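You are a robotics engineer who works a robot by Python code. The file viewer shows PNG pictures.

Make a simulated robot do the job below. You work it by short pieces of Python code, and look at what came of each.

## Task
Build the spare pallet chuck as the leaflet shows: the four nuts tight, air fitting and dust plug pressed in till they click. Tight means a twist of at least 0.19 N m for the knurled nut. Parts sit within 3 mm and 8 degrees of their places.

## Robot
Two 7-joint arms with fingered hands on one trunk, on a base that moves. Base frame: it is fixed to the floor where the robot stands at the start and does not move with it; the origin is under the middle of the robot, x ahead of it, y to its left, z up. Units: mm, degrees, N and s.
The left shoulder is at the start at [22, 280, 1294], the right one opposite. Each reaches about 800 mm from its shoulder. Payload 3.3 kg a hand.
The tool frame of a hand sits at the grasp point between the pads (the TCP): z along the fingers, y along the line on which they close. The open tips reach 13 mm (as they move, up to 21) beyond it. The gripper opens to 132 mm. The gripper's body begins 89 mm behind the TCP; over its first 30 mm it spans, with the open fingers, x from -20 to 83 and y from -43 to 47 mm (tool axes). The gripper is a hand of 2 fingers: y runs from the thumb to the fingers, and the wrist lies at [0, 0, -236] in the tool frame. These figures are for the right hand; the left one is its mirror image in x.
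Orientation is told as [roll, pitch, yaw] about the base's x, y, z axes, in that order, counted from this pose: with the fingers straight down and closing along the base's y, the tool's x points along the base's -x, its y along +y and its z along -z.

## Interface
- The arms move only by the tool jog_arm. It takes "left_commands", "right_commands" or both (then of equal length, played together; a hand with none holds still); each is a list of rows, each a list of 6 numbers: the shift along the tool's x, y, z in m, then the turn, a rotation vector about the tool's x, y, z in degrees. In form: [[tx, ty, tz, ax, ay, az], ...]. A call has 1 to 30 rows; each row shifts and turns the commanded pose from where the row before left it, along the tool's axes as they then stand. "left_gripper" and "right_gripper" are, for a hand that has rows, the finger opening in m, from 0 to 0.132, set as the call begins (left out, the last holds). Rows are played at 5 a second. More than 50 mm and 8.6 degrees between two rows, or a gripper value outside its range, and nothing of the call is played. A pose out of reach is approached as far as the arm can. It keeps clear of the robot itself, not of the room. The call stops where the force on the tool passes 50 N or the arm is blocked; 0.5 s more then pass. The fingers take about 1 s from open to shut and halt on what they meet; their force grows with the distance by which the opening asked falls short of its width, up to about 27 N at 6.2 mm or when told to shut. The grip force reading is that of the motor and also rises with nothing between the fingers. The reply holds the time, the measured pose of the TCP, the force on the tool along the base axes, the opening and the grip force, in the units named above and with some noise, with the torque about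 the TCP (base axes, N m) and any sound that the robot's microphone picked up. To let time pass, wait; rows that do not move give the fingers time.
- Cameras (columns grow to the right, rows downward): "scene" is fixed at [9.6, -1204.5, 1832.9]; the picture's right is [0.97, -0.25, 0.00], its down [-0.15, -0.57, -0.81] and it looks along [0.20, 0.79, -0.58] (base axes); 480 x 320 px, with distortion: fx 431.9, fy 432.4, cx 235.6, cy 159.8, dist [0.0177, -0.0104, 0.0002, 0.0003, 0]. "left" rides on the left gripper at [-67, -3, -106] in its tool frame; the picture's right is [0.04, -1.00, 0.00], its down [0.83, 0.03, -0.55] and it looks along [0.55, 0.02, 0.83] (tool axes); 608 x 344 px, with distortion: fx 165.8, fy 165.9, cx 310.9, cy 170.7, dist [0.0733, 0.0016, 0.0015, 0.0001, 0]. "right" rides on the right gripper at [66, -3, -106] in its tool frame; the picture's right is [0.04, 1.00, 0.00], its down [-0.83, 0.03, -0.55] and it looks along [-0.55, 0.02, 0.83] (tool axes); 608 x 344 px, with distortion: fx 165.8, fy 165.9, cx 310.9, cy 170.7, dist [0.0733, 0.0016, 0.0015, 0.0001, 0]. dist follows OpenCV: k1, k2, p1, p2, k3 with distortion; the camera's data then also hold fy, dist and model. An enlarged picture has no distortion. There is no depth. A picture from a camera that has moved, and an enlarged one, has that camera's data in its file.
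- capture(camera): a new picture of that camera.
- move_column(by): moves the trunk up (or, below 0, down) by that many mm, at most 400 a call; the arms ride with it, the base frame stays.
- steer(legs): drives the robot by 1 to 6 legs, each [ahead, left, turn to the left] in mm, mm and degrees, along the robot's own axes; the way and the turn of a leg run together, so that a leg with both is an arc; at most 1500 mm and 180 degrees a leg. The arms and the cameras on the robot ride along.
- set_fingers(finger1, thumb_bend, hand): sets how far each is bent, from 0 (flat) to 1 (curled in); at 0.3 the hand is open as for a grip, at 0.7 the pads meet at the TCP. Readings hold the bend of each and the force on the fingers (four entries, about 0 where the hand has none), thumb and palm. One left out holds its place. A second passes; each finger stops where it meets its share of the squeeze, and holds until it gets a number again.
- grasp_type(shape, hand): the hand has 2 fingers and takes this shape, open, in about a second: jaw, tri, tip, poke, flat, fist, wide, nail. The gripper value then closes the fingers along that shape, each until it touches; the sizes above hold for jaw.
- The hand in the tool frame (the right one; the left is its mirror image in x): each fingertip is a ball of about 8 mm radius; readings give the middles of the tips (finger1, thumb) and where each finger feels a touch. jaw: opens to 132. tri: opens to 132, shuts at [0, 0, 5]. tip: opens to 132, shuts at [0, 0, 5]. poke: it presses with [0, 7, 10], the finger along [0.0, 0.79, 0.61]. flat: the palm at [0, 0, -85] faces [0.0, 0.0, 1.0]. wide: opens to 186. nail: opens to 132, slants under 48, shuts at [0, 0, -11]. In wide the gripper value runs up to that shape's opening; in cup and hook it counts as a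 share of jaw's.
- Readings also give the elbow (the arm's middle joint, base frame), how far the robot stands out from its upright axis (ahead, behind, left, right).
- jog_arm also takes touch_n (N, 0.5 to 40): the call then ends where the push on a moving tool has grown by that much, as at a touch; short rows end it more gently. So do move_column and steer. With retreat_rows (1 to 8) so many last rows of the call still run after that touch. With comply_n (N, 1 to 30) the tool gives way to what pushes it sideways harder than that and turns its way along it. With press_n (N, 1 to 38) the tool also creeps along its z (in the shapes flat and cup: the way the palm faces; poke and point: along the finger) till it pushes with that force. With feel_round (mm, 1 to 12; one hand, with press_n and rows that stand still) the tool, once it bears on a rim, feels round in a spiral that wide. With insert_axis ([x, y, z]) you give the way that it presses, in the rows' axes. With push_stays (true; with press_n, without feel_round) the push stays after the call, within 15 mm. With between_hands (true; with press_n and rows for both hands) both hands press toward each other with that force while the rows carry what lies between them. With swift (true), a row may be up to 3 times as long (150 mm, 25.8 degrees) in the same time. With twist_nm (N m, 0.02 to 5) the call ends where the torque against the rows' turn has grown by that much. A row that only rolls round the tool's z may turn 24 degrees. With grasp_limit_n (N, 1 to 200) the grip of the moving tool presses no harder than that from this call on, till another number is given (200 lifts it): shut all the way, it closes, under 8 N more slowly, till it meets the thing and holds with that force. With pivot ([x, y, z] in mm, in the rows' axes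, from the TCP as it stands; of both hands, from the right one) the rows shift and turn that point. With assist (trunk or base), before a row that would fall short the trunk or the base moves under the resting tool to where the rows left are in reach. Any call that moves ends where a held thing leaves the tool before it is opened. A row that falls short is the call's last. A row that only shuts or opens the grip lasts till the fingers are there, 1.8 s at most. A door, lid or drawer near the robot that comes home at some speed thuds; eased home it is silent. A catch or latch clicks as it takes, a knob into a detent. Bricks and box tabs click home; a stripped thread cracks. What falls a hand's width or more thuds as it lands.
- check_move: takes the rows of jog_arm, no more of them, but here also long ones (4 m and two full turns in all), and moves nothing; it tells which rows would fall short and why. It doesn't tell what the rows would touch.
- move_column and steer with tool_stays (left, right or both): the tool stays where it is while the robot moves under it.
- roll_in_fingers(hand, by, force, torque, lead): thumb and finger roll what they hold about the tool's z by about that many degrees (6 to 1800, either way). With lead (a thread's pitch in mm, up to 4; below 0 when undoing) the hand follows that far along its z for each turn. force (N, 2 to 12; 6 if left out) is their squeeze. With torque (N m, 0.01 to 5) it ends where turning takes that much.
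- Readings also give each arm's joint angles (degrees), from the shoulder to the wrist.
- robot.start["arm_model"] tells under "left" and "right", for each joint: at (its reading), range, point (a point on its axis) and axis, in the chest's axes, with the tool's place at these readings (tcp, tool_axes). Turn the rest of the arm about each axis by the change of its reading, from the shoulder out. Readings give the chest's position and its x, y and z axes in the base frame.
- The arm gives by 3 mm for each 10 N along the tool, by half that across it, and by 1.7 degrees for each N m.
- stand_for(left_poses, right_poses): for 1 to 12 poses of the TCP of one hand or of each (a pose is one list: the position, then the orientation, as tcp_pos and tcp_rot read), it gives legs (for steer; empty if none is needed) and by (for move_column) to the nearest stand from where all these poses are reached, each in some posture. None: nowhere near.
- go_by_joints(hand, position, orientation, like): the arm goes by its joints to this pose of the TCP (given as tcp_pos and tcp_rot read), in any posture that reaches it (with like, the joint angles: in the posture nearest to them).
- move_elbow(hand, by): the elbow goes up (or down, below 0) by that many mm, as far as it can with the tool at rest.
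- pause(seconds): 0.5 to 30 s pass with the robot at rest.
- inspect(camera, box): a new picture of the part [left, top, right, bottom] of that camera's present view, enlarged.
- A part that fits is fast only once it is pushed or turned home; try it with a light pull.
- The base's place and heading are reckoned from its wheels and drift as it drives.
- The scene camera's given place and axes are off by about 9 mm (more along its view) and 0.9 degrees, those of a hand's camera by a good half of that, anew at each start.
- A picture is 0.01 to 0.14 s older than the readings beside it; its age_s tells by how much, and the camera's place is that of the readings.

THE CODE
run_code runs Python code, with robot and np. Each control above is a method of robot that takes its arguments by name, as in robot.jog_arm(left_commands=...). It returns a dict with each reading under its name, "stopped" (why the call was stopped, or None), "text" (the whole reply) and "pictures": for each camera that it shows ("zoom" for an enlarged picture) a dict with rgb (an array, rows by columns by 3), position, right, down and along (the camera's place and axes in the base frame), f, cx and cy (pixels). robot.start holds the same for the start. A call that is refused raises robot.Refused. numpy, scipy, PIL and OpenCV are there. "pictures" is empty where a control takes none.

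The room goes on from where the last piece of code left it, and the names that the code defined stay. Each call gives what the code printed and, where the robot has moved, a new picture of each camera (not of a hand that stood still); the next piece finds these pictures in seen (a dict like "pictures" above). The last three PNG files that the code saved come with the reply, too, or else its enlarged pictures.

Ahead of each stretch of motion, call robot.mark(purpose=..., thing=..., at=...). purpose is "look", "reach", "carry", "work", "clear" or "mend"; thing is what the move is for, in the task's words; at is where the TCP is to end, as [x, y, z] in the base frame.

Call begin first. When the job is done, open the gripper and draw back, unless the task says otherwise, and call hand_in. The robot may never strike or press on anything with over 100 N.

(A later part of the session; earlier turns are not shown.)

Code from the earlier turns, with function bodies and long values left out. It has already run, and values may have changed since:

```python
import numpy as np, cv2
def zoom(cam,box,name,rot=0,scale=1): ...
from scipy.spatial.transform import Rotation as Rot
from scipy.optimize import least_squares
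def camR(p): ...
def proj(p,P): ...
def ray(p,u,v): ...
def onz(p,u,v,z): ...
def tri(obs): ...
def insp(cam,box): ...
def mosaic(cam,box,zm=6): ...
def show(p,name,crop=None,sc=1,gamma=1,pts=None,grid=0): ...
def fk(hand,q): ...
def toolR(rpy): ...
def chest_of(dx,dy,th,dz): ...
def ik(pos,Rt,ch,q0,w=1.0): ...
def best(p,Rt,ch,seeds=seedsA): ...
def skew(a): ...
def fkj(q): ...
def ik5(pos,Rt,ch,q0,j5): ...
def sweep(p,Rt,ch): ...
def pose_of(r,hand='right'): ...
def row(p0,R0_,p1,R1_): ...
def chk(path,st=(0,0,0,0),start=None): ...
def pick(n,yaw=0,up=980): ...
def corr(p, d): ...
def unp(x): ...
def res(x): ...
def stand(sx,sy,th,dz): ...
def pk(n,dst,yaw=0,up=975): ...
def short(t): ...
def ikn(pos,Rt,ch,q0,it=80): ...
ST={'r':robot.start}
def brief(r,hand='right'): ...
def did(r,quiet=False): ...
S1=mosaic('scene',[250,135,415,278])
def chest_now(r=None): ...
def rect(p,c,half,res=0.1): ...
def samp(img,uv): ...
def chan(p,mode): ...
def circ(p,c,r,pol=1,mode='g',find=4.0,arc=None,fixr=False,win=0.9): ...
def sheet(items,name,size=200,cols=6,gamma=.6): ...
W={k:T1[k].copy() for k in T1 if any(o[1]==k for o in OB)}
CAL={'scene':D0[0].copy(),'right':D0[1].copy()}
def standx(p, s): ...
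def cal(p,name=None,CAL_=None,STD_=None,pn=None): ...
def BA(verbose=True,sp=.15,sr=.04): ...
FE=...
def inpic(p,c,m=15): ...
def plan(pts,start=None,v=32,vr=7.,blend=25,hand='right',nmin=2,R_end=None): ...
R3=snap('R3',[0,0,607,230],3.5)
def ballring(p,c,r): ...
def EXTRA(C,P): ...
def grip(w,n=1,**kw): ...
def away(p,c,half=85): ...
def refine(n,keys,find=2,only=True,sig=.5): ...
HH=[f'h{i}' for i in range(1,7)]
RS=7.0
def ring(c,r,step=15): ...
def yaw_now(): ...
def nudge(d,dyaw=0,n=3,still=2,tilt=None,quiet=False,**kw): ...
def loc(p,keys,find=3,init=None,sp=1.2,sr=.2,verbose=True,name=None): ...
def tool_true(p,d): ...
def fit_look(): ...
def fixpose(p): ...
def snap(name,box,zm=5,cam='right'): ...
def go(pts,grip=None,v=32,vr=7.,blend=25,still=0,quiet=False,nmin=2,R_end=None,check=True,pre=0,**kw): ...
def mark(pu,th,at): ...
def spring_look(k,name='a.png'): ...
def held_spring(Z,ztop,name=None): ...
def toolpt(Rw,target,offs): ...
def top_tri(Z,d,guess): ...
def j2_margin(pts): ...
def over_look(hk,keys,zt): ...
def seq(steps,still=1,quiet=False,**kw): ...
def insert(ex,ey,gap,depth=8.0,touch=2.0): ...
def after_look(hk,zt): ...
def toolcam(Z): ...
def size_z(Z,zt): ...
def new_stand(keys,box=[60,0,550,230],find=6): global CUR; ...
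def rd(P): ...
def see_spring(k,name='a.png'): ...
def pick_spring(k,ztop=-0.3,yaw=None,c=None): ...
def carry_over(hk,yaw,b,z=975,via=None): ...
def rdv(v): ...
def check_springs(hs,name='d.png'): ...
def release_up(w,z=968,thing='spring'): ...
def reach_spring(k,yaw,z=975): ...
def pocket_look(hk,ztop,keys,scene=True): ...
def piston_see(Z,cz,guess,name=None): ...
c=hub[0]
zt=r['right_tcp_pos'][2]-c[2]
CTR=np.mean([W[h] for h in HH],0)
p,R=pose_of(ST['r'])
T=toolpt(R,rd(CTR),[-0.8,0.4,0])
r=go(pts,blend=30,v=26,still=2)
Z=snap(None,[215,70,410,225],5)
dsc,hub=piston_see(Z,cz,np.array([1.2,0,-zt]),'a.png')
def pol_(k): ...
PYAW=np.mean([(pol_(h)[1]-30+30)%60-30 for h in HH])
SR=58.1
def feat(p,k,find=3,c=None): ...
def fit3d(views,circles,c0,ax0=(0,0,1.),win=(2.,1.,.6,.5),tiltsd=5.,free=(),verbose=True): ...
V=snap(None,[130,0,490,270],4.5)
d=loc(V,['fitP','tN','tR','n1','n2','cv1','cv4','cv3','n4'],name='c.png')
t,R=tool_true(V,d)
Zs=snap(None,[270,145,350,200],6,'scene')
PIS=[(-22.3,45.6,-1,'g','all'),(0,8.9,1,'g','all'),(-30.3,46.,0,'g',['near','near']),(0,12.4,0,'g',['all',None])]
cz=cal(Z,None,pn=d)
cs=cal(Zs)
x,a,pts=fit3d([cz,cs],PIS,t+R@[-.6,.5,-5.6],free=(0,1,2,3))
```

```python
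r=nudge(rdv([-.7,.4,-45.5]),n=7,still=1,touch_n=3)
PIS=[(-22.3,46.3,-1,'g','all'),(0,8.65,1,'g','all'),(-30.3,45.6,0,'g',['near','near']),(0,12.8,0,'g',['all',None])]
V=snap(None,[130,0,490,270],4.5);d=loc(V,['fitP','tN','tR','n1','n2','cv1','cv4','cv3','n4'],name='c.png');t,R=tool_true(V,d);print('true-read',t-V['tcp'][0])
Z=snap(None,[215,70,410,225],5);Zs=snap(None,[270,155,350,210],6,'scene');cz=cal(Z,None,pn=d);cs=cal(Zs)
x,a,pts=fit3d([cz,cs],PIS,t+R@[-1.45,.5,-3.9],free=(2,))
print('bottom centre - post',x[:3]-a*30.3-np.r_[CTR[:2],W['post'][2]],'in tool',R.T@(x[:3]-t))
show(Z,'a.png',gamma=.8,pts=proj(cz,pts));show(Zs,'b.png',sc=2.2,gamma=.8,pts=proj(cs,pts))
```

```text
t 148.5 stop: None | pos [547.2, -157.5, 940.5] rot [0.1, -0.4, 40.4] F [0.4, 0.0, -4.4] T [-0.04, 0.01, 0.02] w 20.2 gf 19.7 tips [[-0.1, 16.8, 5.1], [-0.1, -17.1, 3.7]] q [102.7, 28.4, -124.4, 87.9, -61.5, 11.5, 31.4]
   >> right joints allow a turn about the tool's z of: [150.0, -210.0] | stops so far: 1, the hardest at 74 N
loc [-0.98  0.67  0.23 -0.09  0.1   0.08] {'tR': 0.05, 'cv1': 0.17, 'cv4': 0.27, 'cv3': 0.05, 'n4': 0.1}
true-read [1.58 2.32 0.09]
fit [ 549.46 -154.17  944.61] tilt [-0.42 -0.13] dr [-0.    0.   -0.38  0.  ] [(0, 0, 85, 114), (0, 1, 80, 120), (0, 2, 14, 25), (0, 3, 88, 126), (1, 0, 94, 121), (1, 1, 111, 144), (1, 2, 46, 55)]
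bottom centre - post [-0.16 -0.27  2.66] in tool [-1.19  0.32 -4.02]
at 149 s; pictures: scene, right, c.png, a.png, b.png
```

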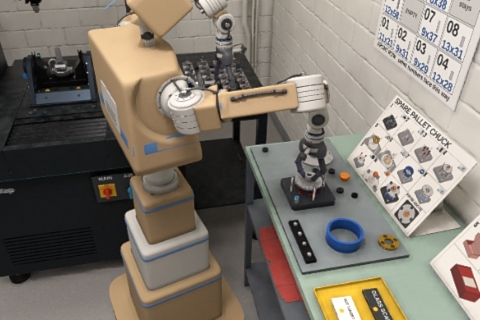

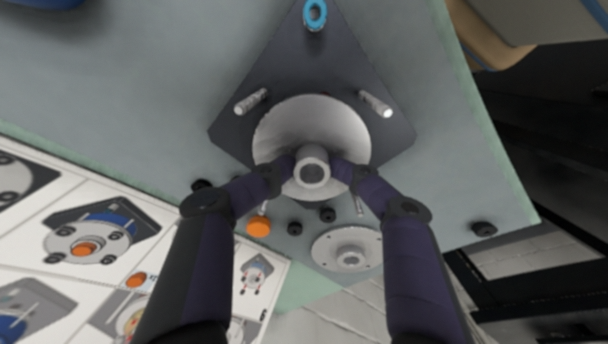

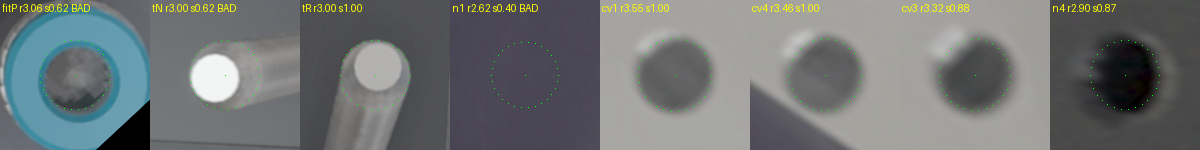

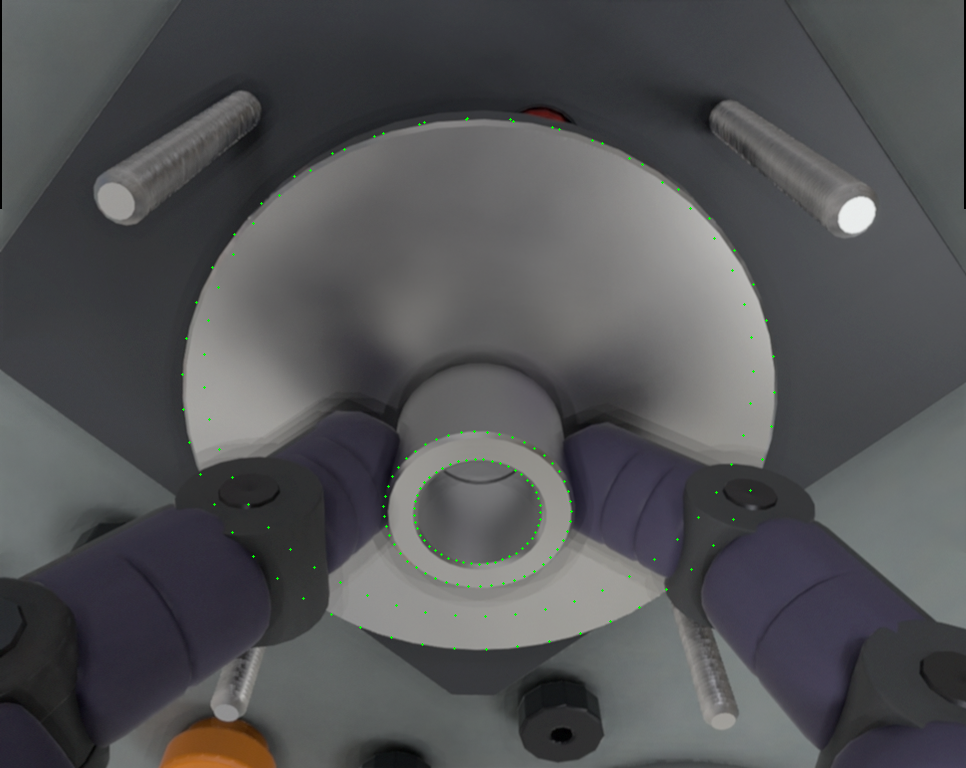

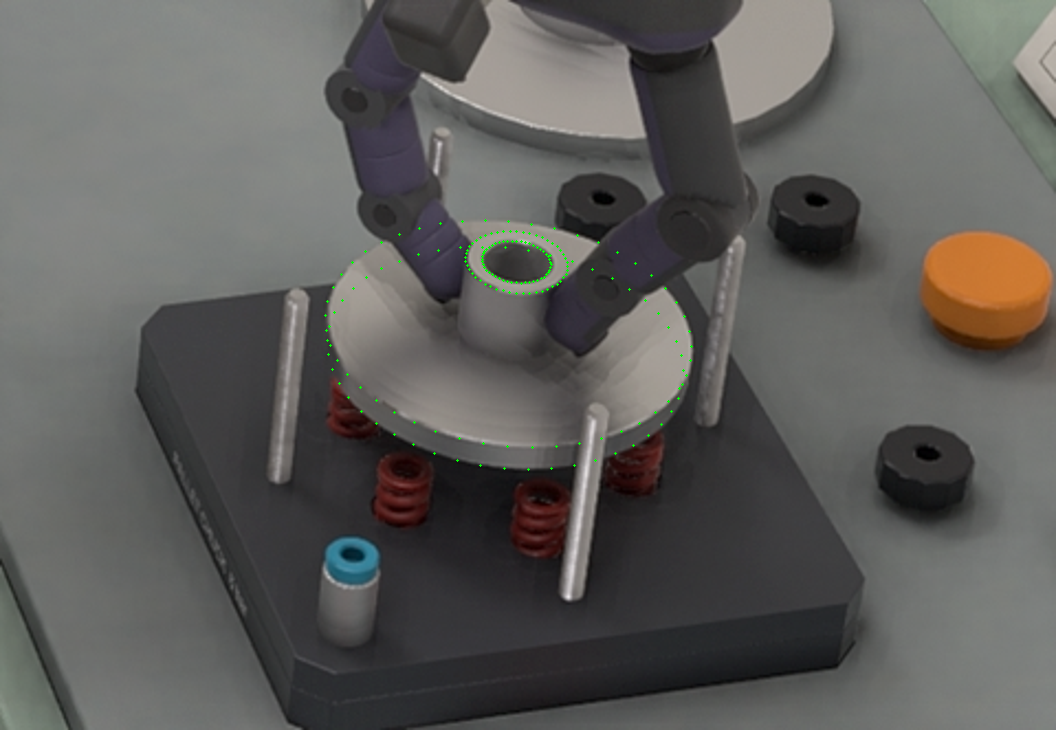

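```python
r=seq([(.1,.15,-1.0)]*2+[(0,0,-2.2)]*8,still=2,touch_n=4.5);print(r.get('right_mean force'))
Zs=snap(None,[270,155,350,210],6,'scene');cs=cal(Zs);Z=snap(None,[215,70,410,225],5);cz=cal(Z,None,pn=d);t,R=tool_true(Z,d)
x,a,pts=fit3d([cz,cs],PIS,t+R@[-1.2,.3,-4],free=(2,));print('underside over spring tops',x[2]-30.3-(CTR[2]+14))
show(Zs,'b.png',sc=2.2,gamma=.8,pts=proj(cs,pts))
```

```text
t 151.1 stop: None | pos [547.7, -156.5, 923.4] rot [0.1, -0.4, 40.4] F [-0.8, 0.2, -1.8] T [-0.04, 0.04, 0.02] w 20.1 gf 19.8 tips [[-0.1, 16.8, 5.1], [-0.1, -17.1, 3.7]] q [100.1, 27.8, -124.8, 86.2, -59.9, 10.1, 30.7]
   >> right joints allow a turn about the tool's z of: [150.0, -210.0] | stops so far: 1, the hardest at 74 N
[-0.12, -0.74, -1.15]
fit [ 550.73 -152.22  925.74] tilt [-0.22  0.11] dr [0.93 0.   0.41 0.32] [(0, 0, 97, 110), (0, 1, 71, 95), (0, 2, 18, 25), (0, 3, 90, 134), (1, 0, 53, 101), (1, 1, 98, 140), (1, 2, 49, 58)]
underside over spring tops -1.0833216669301464
at 151 s; pictures: scene, right, b.png
```

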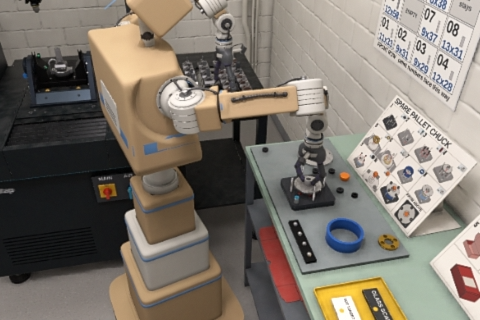

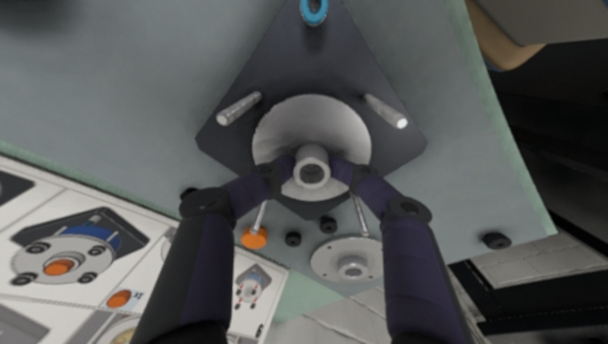

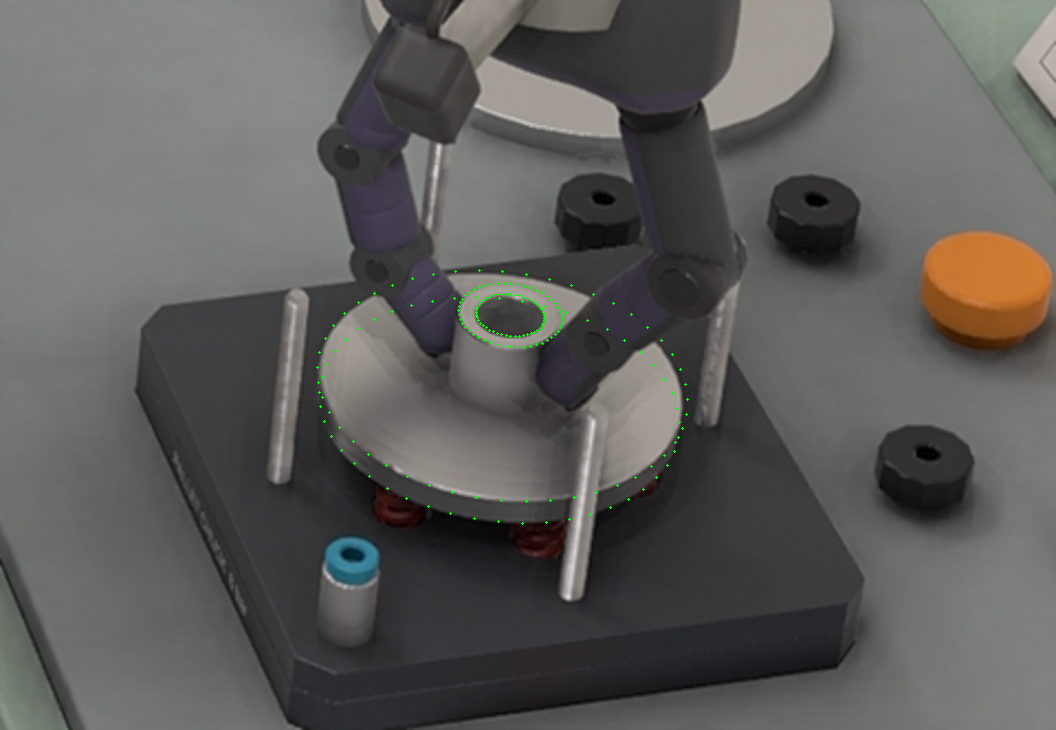

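```python
release_up(42,985,'piston')
Zs=snap(None,[270,155,350,210],6,'scene');cs=cal(Zs)
V=snap(None,[130,0,490,270],4.5);d=loc(V,['fitP','tN','tR','n1','n2','cv1','cv4','cv3','n4']);cz=cal(V,None,pn=d)
x,a,pts=fit3d([cz,cs],PIS,np.r_[CTR[:2],927],free=(2,));W['hubP']=x[:3].copy();print(x[:3]-CTR)
show(Zs,'b.png',sc=2.2,gamma=.8,pts=proj(cs,pts))
CG=np.mean([W[f'cg{i}'] for i in range(1,5)],0);mark('reach','cage',CG+[0,0,4])
r=did(robot.steer(legs=[[-12,-69,20.5]]));print(r['robot x, y, heading'])
V,d=new_stand(['fitP','n1','n2','n3','cv1','cv4','cv3','cv2','n4'])
```

```text
loc [-0.83 -0.21  0.29 -0.01  0.09  0.04] {'fitP': 0.17, 'tR': 0.08, 'n2': 0.27, 'cv1': 0.12, 'cv4': 0.23, 'cv3': 0.14, 'n4': 0.31}
fit [ 549.26 -153.71  926.93] tilt [ 0.13 -0.16] dr [ 0.1  -0.    0.12 -0.08] [(0, 0, 123, 143), (0, 1, 100, 142), (0, 2, 16, 25), (0, 3, 81, 136), (1, 0, 119, 141), (1, 1, 113, 144), (1, 2, 54, 58)]
[-0.58  0.12 44.41]
t 155.2 stop: None | pos [594.5, -41.3, 982.4] rot [0.2, 0.3, 61.2] F [0.3, -0.1, 0.3] T [0.0, -0.02, 0.02] w 43.0 gf 0.1 tips [[-0.1, 28.7, 6.3], [-0.2, -28.7, 3.9]] q [107.5, 28.8, -121.9, 89.1, -66.9, 15.4, 31.3]
   >> stops so far: 1, the hardest at 74 N
[81.2, -47.0, 33.3]
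loc [-1.73 -0.53 -0.33 -0.01  0.27 -0.24] {'n2': 0.03, 'n3': 0.04, 'cv4': 0.08, 'cv3': 0.02, 'cv2': 0.07, 'n4': 0.04}
stand 3 [1.44 1.52 0.  ] dz -0.031726333940810036 tilt [-0.05 -0.08]
loc [-0.29 -0.12  0.22  0.02 -0.01  0.06] {'n1': 0.07, 'n2': 0.11, 'n3': 0.14, 'cv4': 0.14, 'cv3': 0.03, 'cv2': 0.01, 'n4': 0.04}
at 155 s; pictures: scene, right, left, b.png, c.png, a.png
```

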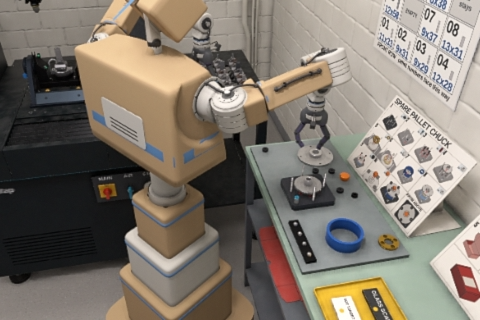

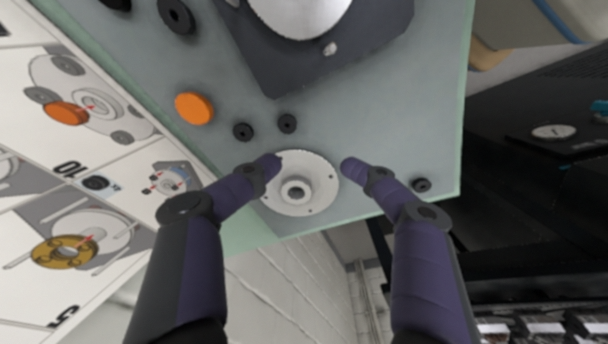

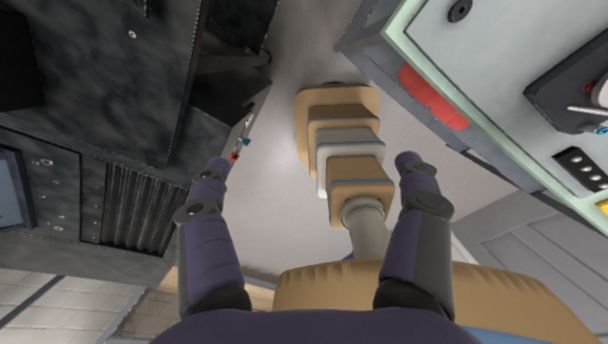

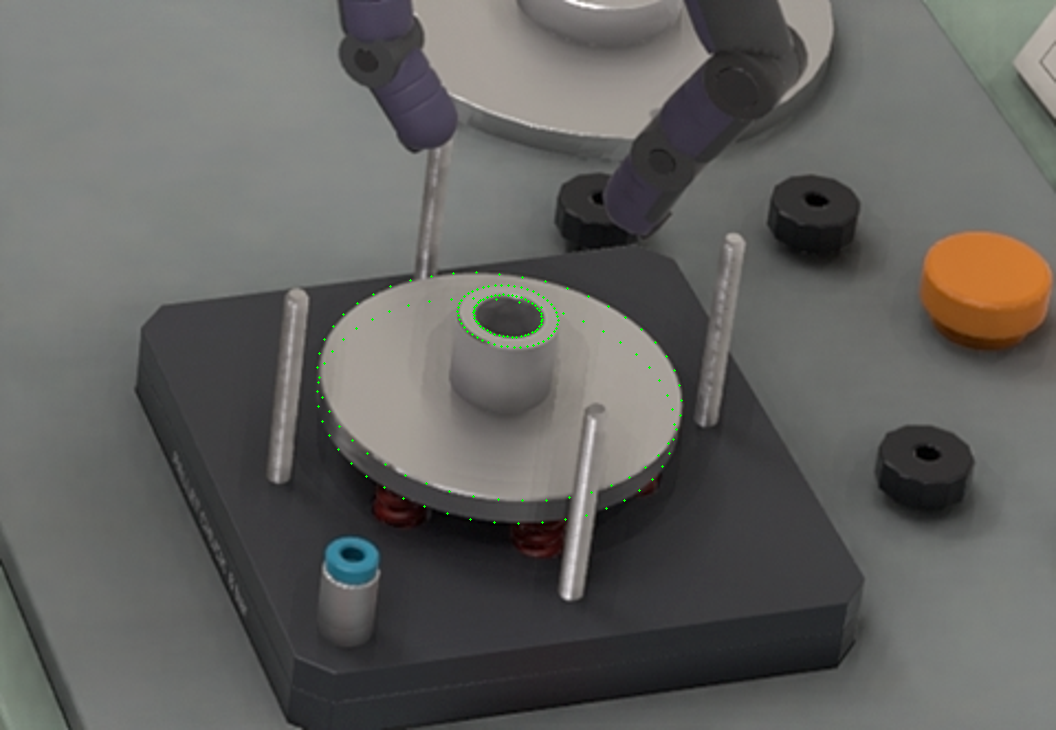

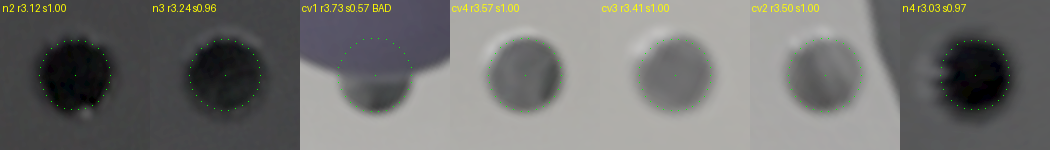

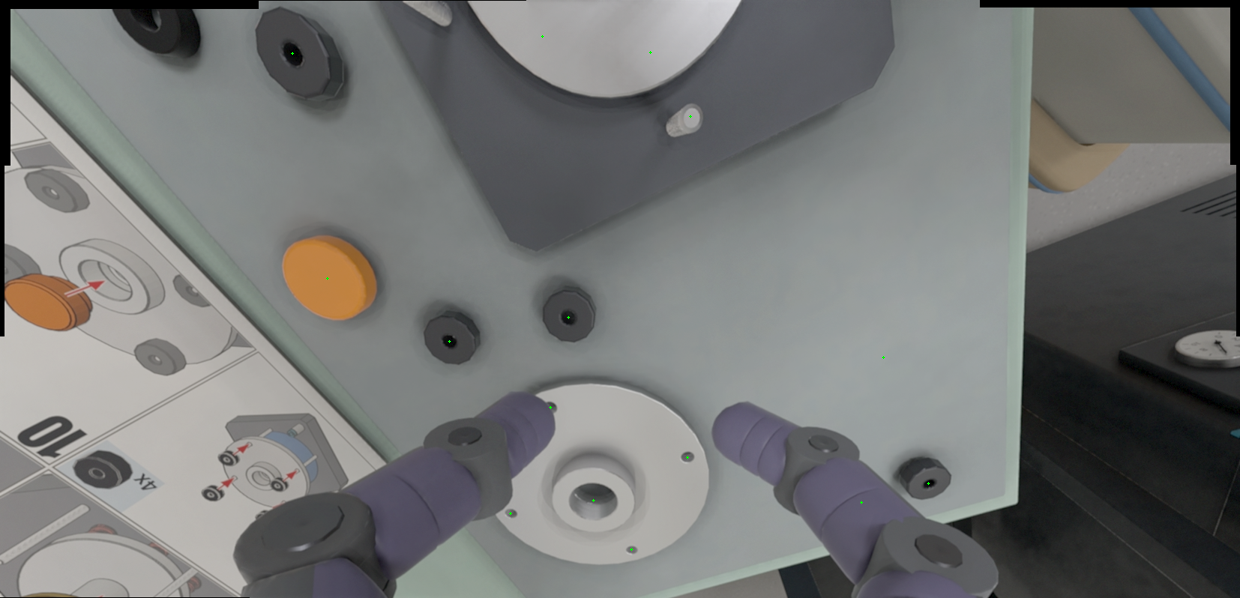

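```python
c3=cal(R3,'R3');cs=cal(S1)
o=circ(c3,CG,30,-1,'yel',find=1,arc=away(c3,CG,80),win=2);i_=circ(c3,CG,13.8,0,'g',find=1,win=1);print(CG,o,i_)
ang=np.mean([(np.degrees(np.arctan2(*(W[f'cg{i}']-CG)[1::-1]))+45)%90-45 for i in range(1,5)]);print('cage yaw',ang,[np.linalg.norm(W[f'cg{i}']-CG) for i in range(1,5)])
pts=np.vstack([ring(CG,o[1],6),ring(CG-[0,0,9],o[1],6),ring(CG,13.8,10)])
u,v=proj(cs,CG)[0];show(S1,'a.png',crop=[u-75,v-50,u+75,v+65],sc=6,gamma=.7,pts=proj(cs,pts))
u,v=proj(c3,CG)[0];show(R3,'b.png',crop=[u-170,v-130,u+190,v+130],sc=3,gamma=.7,pts=proj(c3,pts))
print(j2_margin([(620,-200,985,55),(700,-430,950,46),(700,-430,875,46)]))
print(robot.check_move(right_commands=plan([(640,-230,985,55),(698,-432,960,46),(698,-432,873,46)]))['text'])
```

```text
[ 700.05 -430.13  869.95] (array([ 699.97, -430.02,  869.95]), np.float64(29.43378396519542), 0.04664746244301375, np.float64(1.0)) (array([ 700.03, -430.17,  869.95]), np.float64(13.467571360579166), 0.08516297808629104, np.float64(0.7777777777777778))
cage yaw 0.5780604627165857 [np.float64(21.380800017341315), np.float64(21.38676901943991), np.float64(21.38519485410956), np.float64(21.373357703615067)]
[37, 25, 29]
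every row is in reach
right fingertips at the last pose, as now bent (base frame): [[678.0, -412.0, 868.0], [719.0, -452.0, 869.0]]
at 155 s; pictures: scene, a.png, b.png
```

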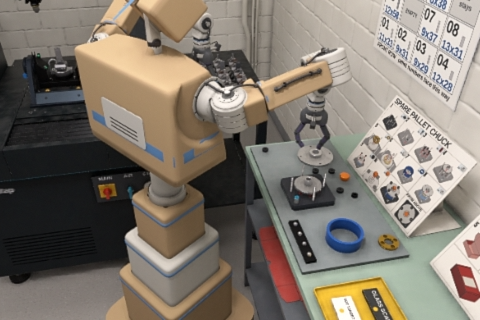

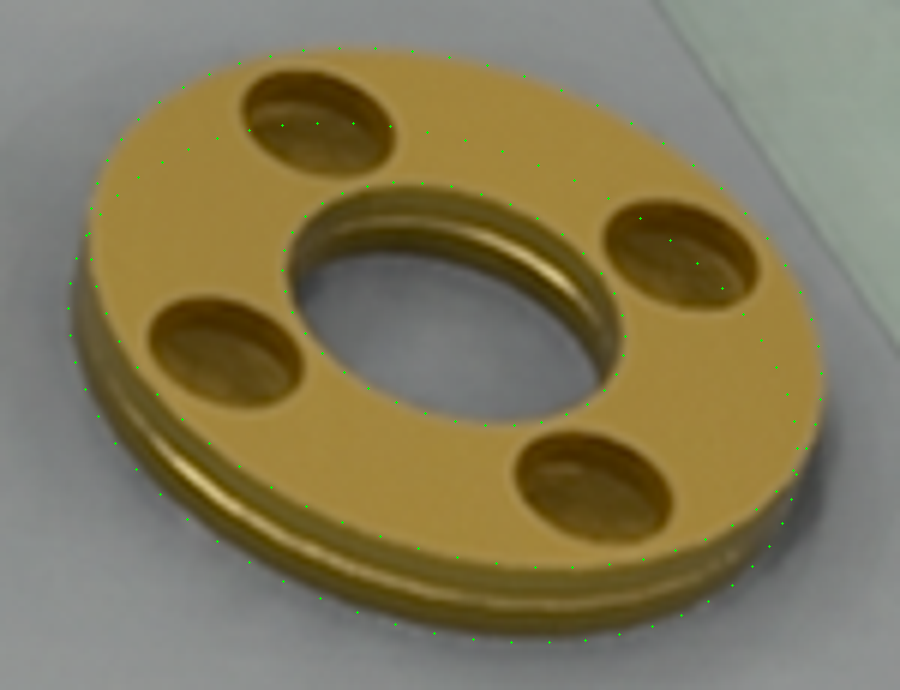

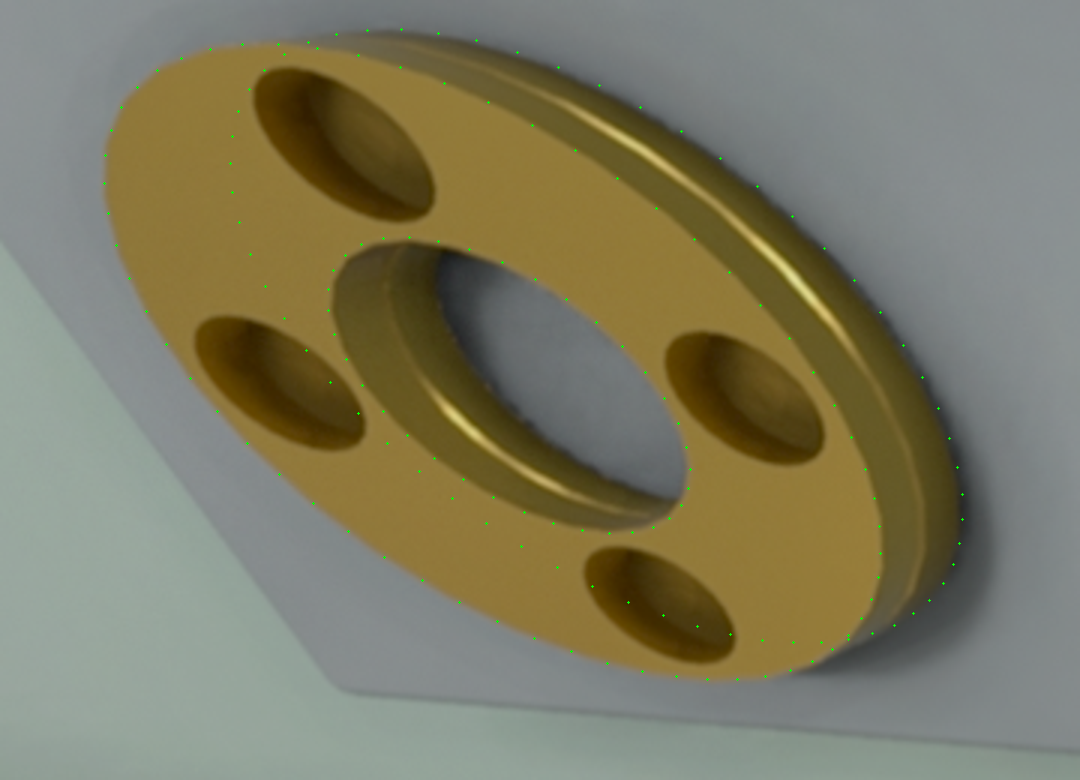

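```python
OFF=np.array([0,0,-.4]);s=rd(CG);p,_=pose_of(ST['r'])
r=go([(640,-230,985,54),(s[0],s[1],965,45.6),(s[0],s[1],897,45.6)],grip=72,blend=[60,35],still=1,v=30)
def cage_see(Z,cz,g,yaw0,name=None,find=4):
    hs=[]
    o=circ(cz,g,29.4,-1,'yel',find=find,arc=away(cz,g,60),fixr=True);b=circ(cz,o[0],13.45,0,'yel',find=1,fixr=True)
    for k in range(4):
        a=np.radians(yaw0+90*k);c,r_,e,sh=circ(cz,b[0]+21.38*np.array([np.cos(a),np.sin(a),0]),6.25,1,'lin',find=1.8)
        if sh>.7 and abs(r_-6.25)<.35: hs.append((k,c))
    def f(x): return np.concatenate([c[:2]-x[:2]-x[3]*np.array([np.cos(np.radians(x[2]+90*k)),np.sin(np.radians(x[2]+90*k))]) for k,c in hs])
    s_=least_squares(f,[*b[0][:2],yaw0,21.38]);x=s_.x
    print('cage',x[:2],'yaw',round(x[2],2),'pitch r',round(x[3],3),'n',len(hs),'res',np.round(np.abs(s_.fun).max(),2),'outer',o[0],'bore',b[0])
    if name: show(Z,name,gamma=.7,pts=proj(cz,np.vstack([ring(np.r_[x[:2],g[2]],29.4,6)]+[ring(c,6.25) for k,c in hs])))
    return np.r_[x[:2],g[2]],x[2],x[3]
Z=snap(None,[235,90,390,205],5.5);cz=corr(Z,CAL['right']);c,cy,pr=cage_see(Z,cz,s,.6,'a.png');print(s)
```

```text
t 159.8 stop: None | pos [699.0, -433.1, 897.2] rot [0.0, -0.3, 45.5] F [-0.5, 0.2, -0.4] T [-0.02, 0.0, 0.02] w 71.1 gf 0.2 tips [[-0.3, 43.5, 4.8], [0.8, -44.2, 5.0]] q [92.1, 69.2, -125.2, 53.1, -61.9, 20.0, -23.5]
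   >> right joints allow a turn about the tool's z of: [220.0, -150.0] | stops so far: 1, the hardest at 74 N
cage [ 700.28 -430.36] yaw 0.42 pitch r 21.419 n 4 res 0.01 outer [ 700.46 -430.13  870.35] bore [ 700.31 -430.46  870.35]
[ 698.59 -431.66  870.35]
at 160 s; pictures: scene, right, a.png
```

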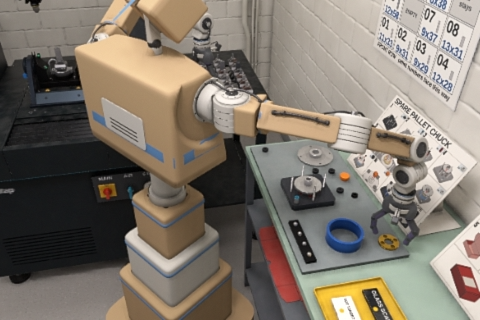

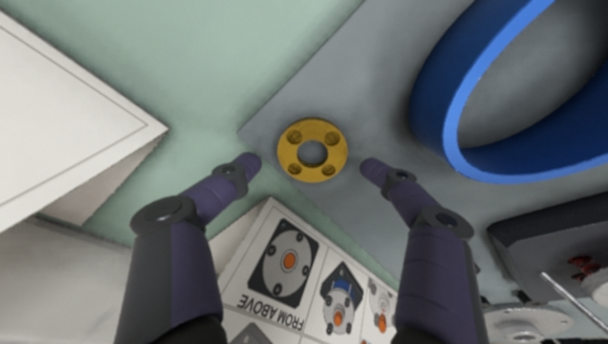

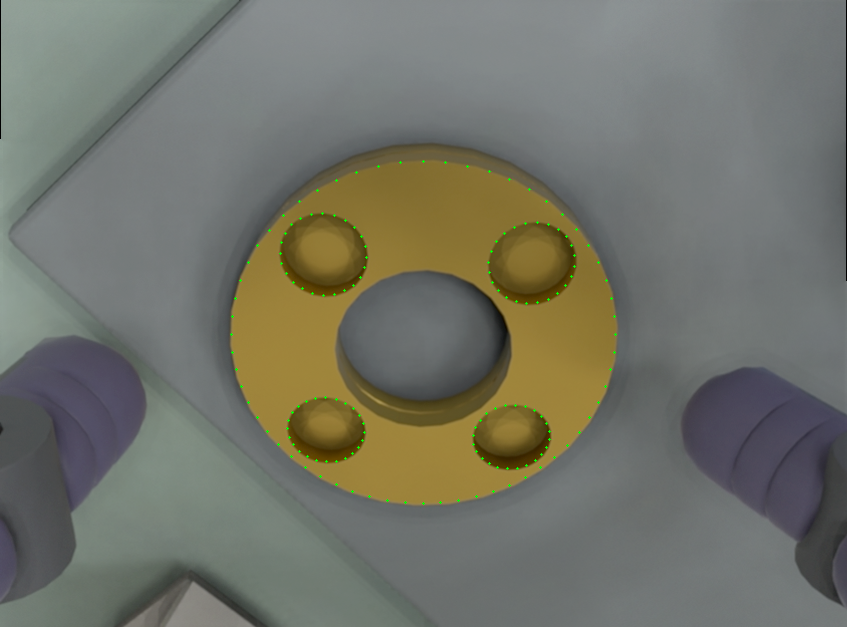

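```python
t,R=pose_of(ST['r']);T=c-R@np.array([-1.2,-.3,0]);dv=T-t;dv[2]=878-t[2]
r=seq([dv/4]*4+[(0,0,-1.5)]*6,still=1,touch_n=2.0);print(r['right_finger forces'],r.get('right_touch'))
Z=snap(None,[235,100,390,215],5.5);cz=corr(Z,CAL['right']);c2,cy,pr=cage_see(Z,cz,c,.6,'a.png');t,R=pose_of(r);print('in tool',R.T@(c2-t))
```

```text
t 161.8 stop: stopped in row 7 (right hand): the force on the tool changed by as much as was asked; the commanded pose now lies on the row's line, as far along as the tool got | pos [698.8, -429.7, 875.7] rot [0.1, -0.2, 45.6] F [0.1, 0.3, 1.2] T [0.01, 0.02, 0.0] w 70.9 gf 0.0 tips [[-0.3, 43.5, 4.8], [0.8, -44.2, 5.0]] q [86.9, 67.4, -124.5, 51.0, -57.7, 21.6, -21.9]
   >> right joints allow a turn about the tool's z of: [220.0, -160.0] | stops so far: 1, the hardest at 74 N | stopped in row 7 (right hand): the force on the tool changed by as much as was asked; the commanded pose now lies on the row's line, as far along as the tool got
[0.7, 0.0, 0.0, 0.0, 0.0, 0.0] [[2.5, 44.8, 14.1], None]
cage [ 700.04 -429.34] yaw 0.48 pitch r 21.335 n 4 res 0.01 outer [ 700.13 -429.22  870.35] bore [ 700.05 -429.4   870.35]
in tool [-1.11 -0.65  5.35]
at 162 s; pictures: scene, right, a.png
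```

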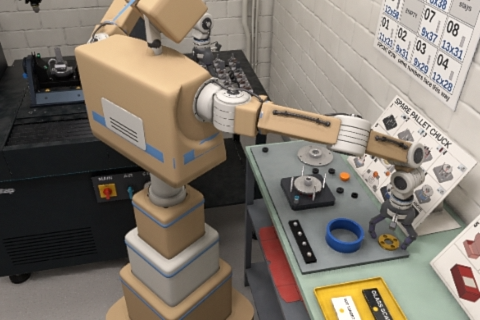

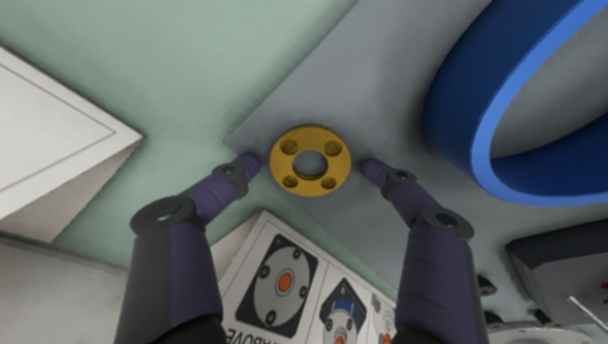

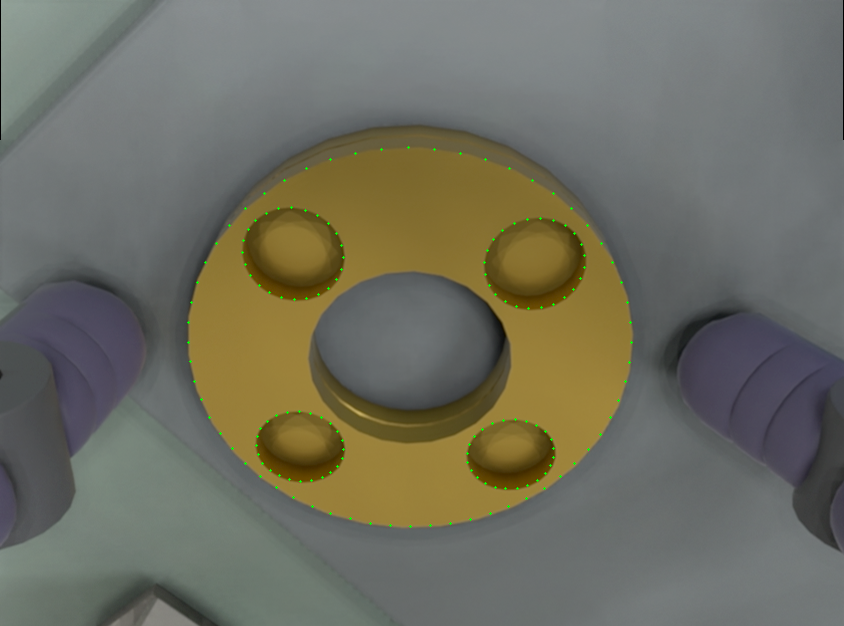

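```python
r=did(robot.jog_arm(right_commands=[[0]*6]*3,press_n=4),quiet=False)
r=did(robot.jog_arm(right_commands=[[0]*6]*2,right_gripper=0.0,grasp_limit_n=12,press_n=4));print(r['right_finger forces'],r.get('right_touch'))
Z=snap(None,[235,100,390,215],5.5);cz=toolcam(Z);c2,cy,pr=cage_see(Z,cz,np.array([1.1,-.6,-4.5]),-45,'a.png');print('ztop',(98.66+4.5)*21.38/pr-98.66)
```

```text
t 162.5 stop: None | pos [699.9, -429.1, 875.4] rot [0.3, -0.3, 45.6] F [-0.2, -1.5, 6.4] T [0.17, 0.21, 0.02] w 71.0 gf 0.0 tips [[-0.3, 43.5, 4.8], [0.8, -44.2, 5.0]] q [86.5, 66.9, -124.6, 50.2, -57.6, 22.3, -22.0]
   >> right joints allow a turn about the tool's z of: [220.0, -160.0] | stops so far: 1, the hardest at 74 N
t 164.5 stop: None | pos [700.0, -429.0, 874.9] rot [0.0, -0.2, 45.5] F [0.1, -0.5, 3.8] T [0.06, 0.12, 0.03] w 54.5 gf 11.9 tips [[-0.2, 36.0, 3.8], [0.3, -33.8, 4.6]] q [86.5, 67.0, -124.4, 50.5, -57.6, 21.9, -21.9]
   >> right joints allow a turn about the tool's z of: [220.0, -160.0] | stops so far: 1, the hardest at 74 N
[13.0, 0.0, 0.1, 0.0, 10.9, 0.1] [[1.8, 31.6, 6.7], [1.0, -27.9, 4.2]]
cage [-0.4   1.49] yaw -45.27 pitch r 21.268 n 4 res 0.04 outer [-0.4   1.46 -4.5 ] bore [-0.38  1.46 -4.5 ]
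ztop 5.040914013092731
at 165 s; pictures: scene, right, a.png
```

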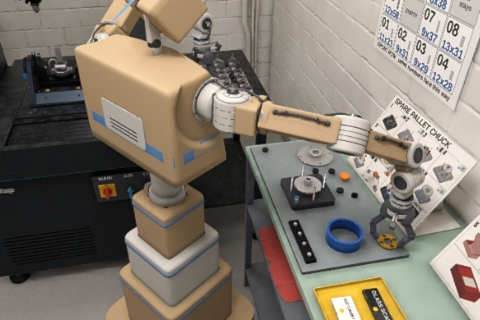

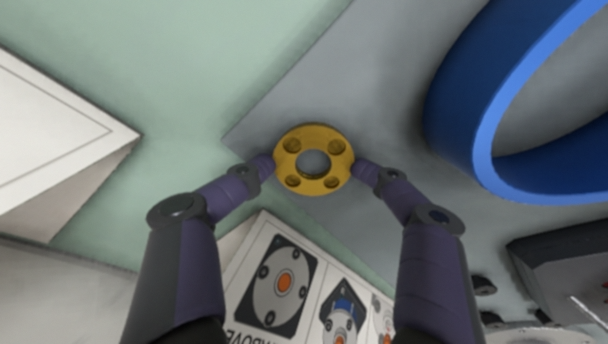

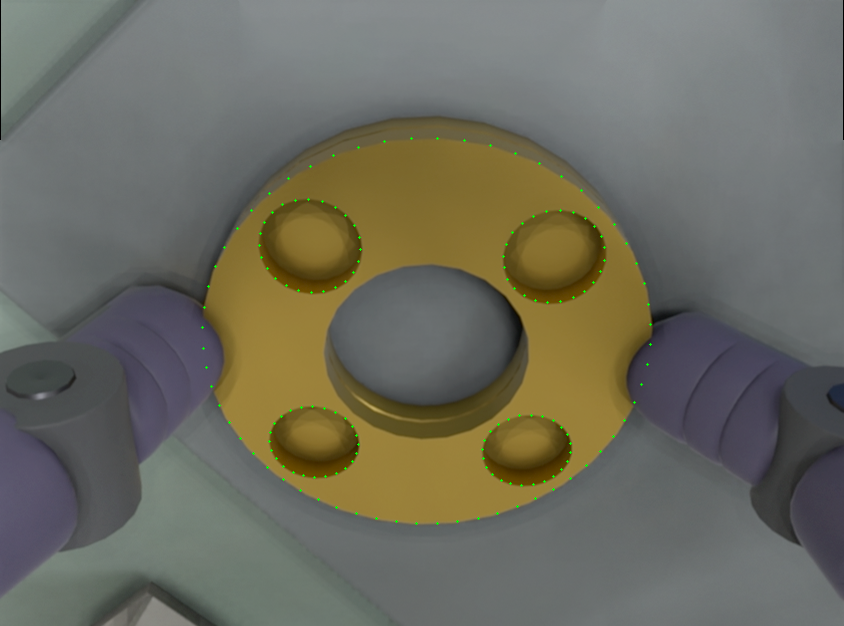

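```python
mark('carry','cage',[*rd(CTR)[:2],918])
r=seq([(0,0,2),(0,0,4),(0,0,6),(0,0,6),(0,0,4)],still=2);print(r['right_mean force'],r['right_finger forces'],r.get('right_touch'))
def cage_held(Z,name='a.png',g=(0,1,-5)):
    cz=toolcam(Z);c,cy,pr=cage_see(Z,cz,np.array(g,float),-45,None)
    # full pose from the four pocket rims
    P0=[];UV=[]
    for k in range(4):
        a=np.radians(cy+90*k);cc,r_,e,sh=circ(cz,c+pr*np.array([np.cos(a),np.sin(a),0]),6.25,1,'lin',find=1.2)
        if sh>.7: P0.append([21.38*np.cos(np.radians(90*k)),21.38*np.sin(np.radians(90*k)),0]);UV.append(proj(cz,cc)[0])
    P0=np.array(P0);UV=np.array(UV)
    f=lambda x:(proj(cz,Rot.from_euler('ZYX',[x[5],0,0],degrees=True).apply(P0)@Rot.from_rotvec(np.radians([x[3],x[4],0])).as_matrix().T+x[:3])-UV).ravel()
    s=least_squares(f,[*c,0,0,cy]);x=s.x;print('cage in tool-aligned frame',x,'res px',np.abs(s.fun).max().round(2))
    show(Z,name,gamma=.7,pts=UV);return x
Z=snap(None,[235,100,390,215],5.5);xc=cage_held(Z)
Zs=snap(None,[350,205,430,258],6,'scene');show(Zs,'b.png',sc=2,gamma=.7)
```

```text
t 166.6 stop: None | pos [699.7, -429.6, 895.7] rot [0.0, -0.1, 45.5] F [-0.5, 0.4, -2.6] T [-0.03, 0.0, 0.01] w 41.7 gf 12.4 tips [[-0.5, 29.0, 5.6], [-0.3, -27.1, 4.3]] q [91.5, 69.2, -124.1, 53.4, -62.1, 19.3, -23.3]
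   >> right joints allow a turn about the tool's z of: [220.0, -150.0] | stops so far: 1, the hardest at 74 N
[-0.33, -0.01, -1.45] [7.6, 0.0, 0.0, 0.0, 7.4, 0.1] [[1.4, 28.3, 13.1], [0.8, -30.4, 12.4]]
Traceback (most recent call last):
  File "code84", line 15, in <module>
    Z=snap(None,[235,100,390,215],5.5);xc=cage_held(Z)
                                          ~~~~~~~~~^^^
  File "code84", line 5, in cage_held
    cz=toolcam(Z);c,cy,pr=cage_see(Z,cz,np.array(g,float),-45,None)
                          ~~~~~~~~^^^^^^^^^^^^^^^^^^^^^^^^^^^^^^^^^
  File "code81", line 11, in cage_see
    s_=least_squares(f,[*b[0][:2],yaw0,21.38]);x=s_.x
  File "code81", line 10, in f
    def f(x): return np.concatenate([c[:2]-x[:2]-x[3]*np.array([np.cos(np.radians(x[2]+90*k)),np.sin(np.radians(x[2]+90*k))]) for k,c in hs])
                     ~~~~~~~~~~~~~~^^^^^^^^^^^^^^^^^^^^^^^^^^^^^^^^^^^^^^^^^^^^^^^^^^^^^^^^^^^^^^^^^^^^^^^^^^^^^^^^^^^^^^^^^^^^^^^^^^^^^^^^^^
ValueError: need at least one array to concatenate
at 167 s; pictures: scene, right, 883_zoom.png, 884_zoom.png, 885_zoom.png
```

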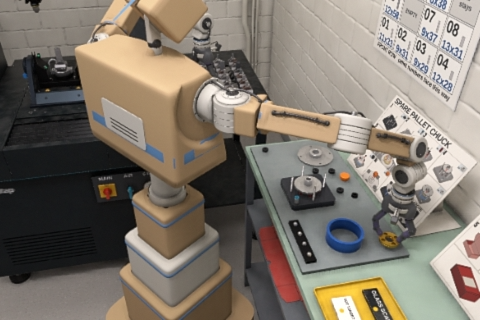

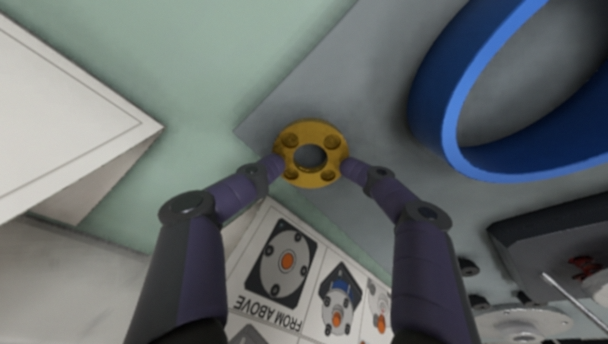

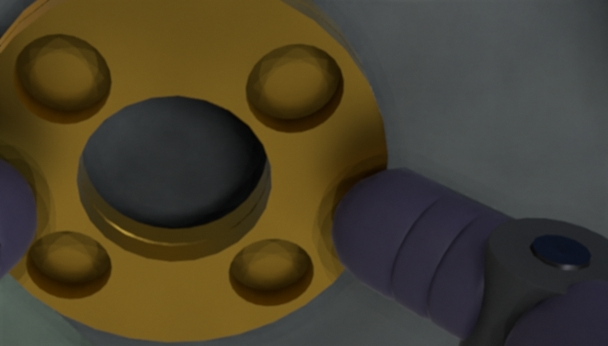

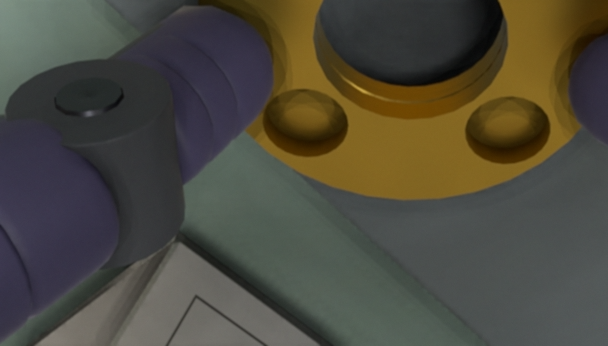

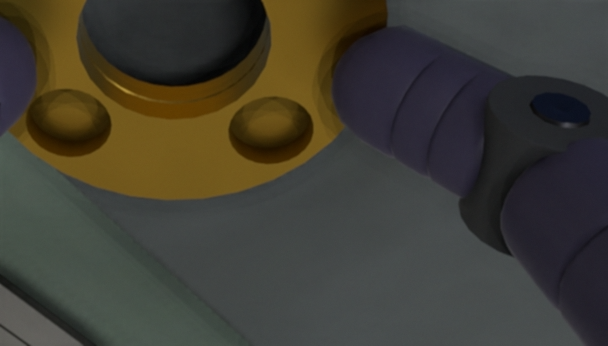

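```python
Zs=snap(None,[350,205,430,258],6,'scene');show(Zs,'b.png',crop=[130,60,350,290],sc=4.5,gamma=.7)
Z=snap(None,[235,100,390,215],5.5)
try: xc=cage_held(Z,g=(1,1,-13))
except Exception as ex: print(ex);show(Z,'a.png',gamma=.7)
print(ST['r']['right_bend'])
```

```text
cage [-0.58 -0.68] yaw -45.1 pitch r 21.126 n 4 res 0.31 outer [ -1.28  -0.77 -13.  ] bore [ -0.75  -0.65 -13.  ]
cage in tool-aligned frame [ -0.56  -0.67 -12.88  -0.35   2.53 -45.19] res px 0.06
[0.58, 0.58]
at 167 s; pictures: b.png, a.png
```

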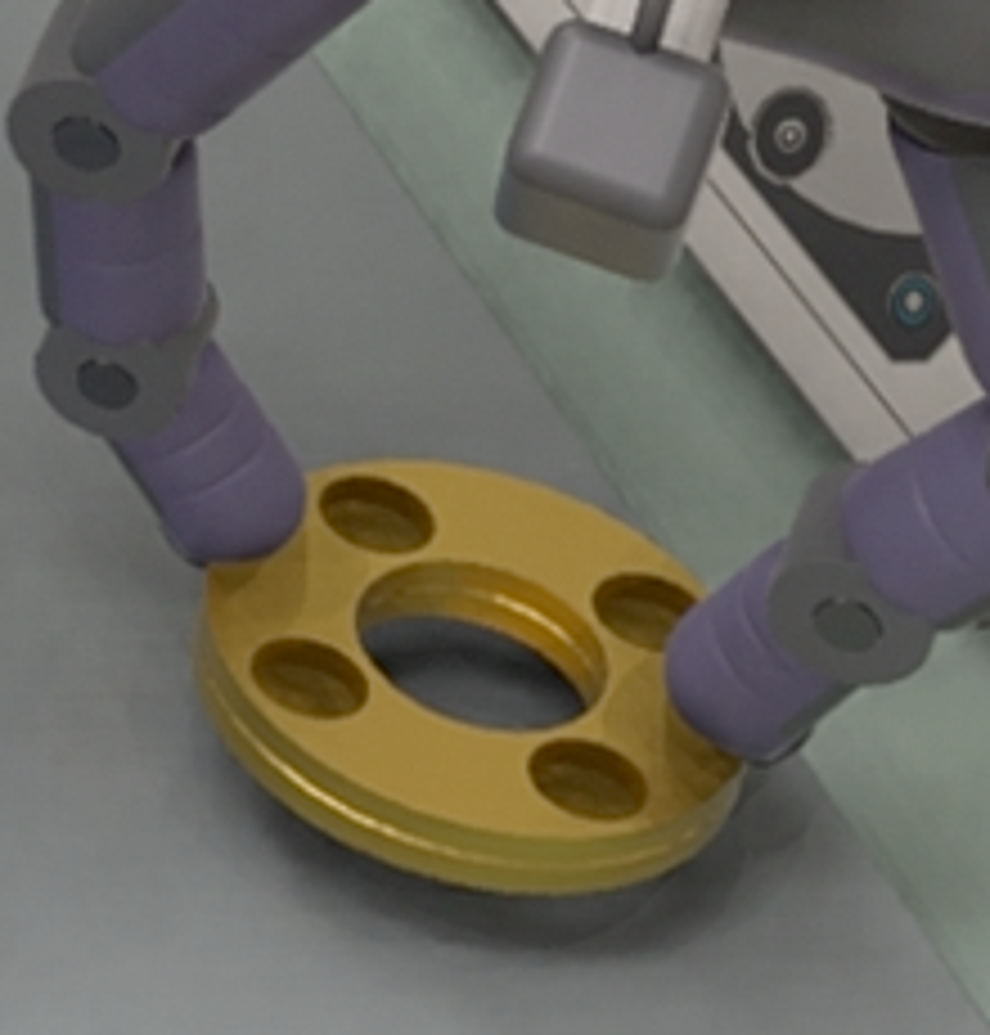

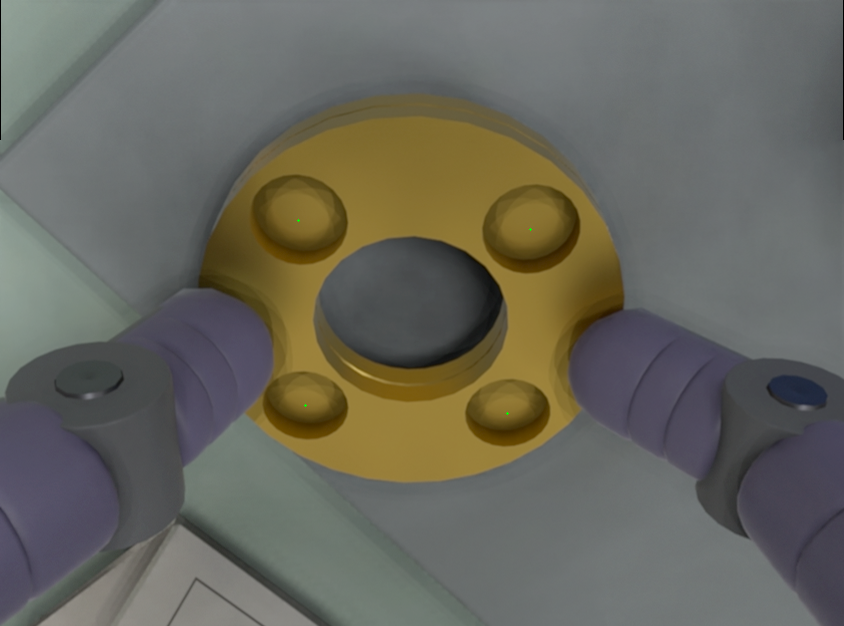

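```python
r=did(robot.pause(seconds=2));print(r['right_mean force'],r['right_finger forces'],r.get('right_touch'))
Z=snap(None,[235,100,390,215],5.5)
try: xc=cage_held(Z,g=(-.5,-.6,-13))
except Exception as ex: print(ex);show(Z,'a.png',gamma=.7)
Zs=snap(None,[350,205,430,258],6,'scene');show(Zs,'b.png',crop=[130,60,350,290],sc=4.5,gamma=.7)
```

```text
t 168.6 stop: None | pos [699.7, -429.8, 895.7] rot [0.0, -0.1, 45.5] F [0.4, -0.5, -0.8] T [-0.02, -0.03, 0.0] w 41.7 gf 11.8 tips [[-0.5, 29.0, 5.6], [-0.3, -27.1, 4.3]] q [91.5, 69.2, -124.1, 53.4, -62.1, 19.4, -23.3]
   >> stops so far: 1, the hardest at 74 N
[0.03, -0.01, -1.39] [7.6, 0.0, 0.0, 0.0, 7.4, 0.0] [[2.1, 28.6, 13.5], [1.2, -29.6, 13.6]]
cage [-0.58 -0.68] yaw -45.09 pitch r 21.131 n 4 res 0.31 outer [ -1.28  -0.81 -13.  ] bore [ -0.19  -0.86 -13.  ]
cage in tool-aligned frame [ -0.56  -0.67 -12.87  -0.33   2.49 -45.17] res px 0.04
at 169 s; pictures: scene, a.png, b.png
```

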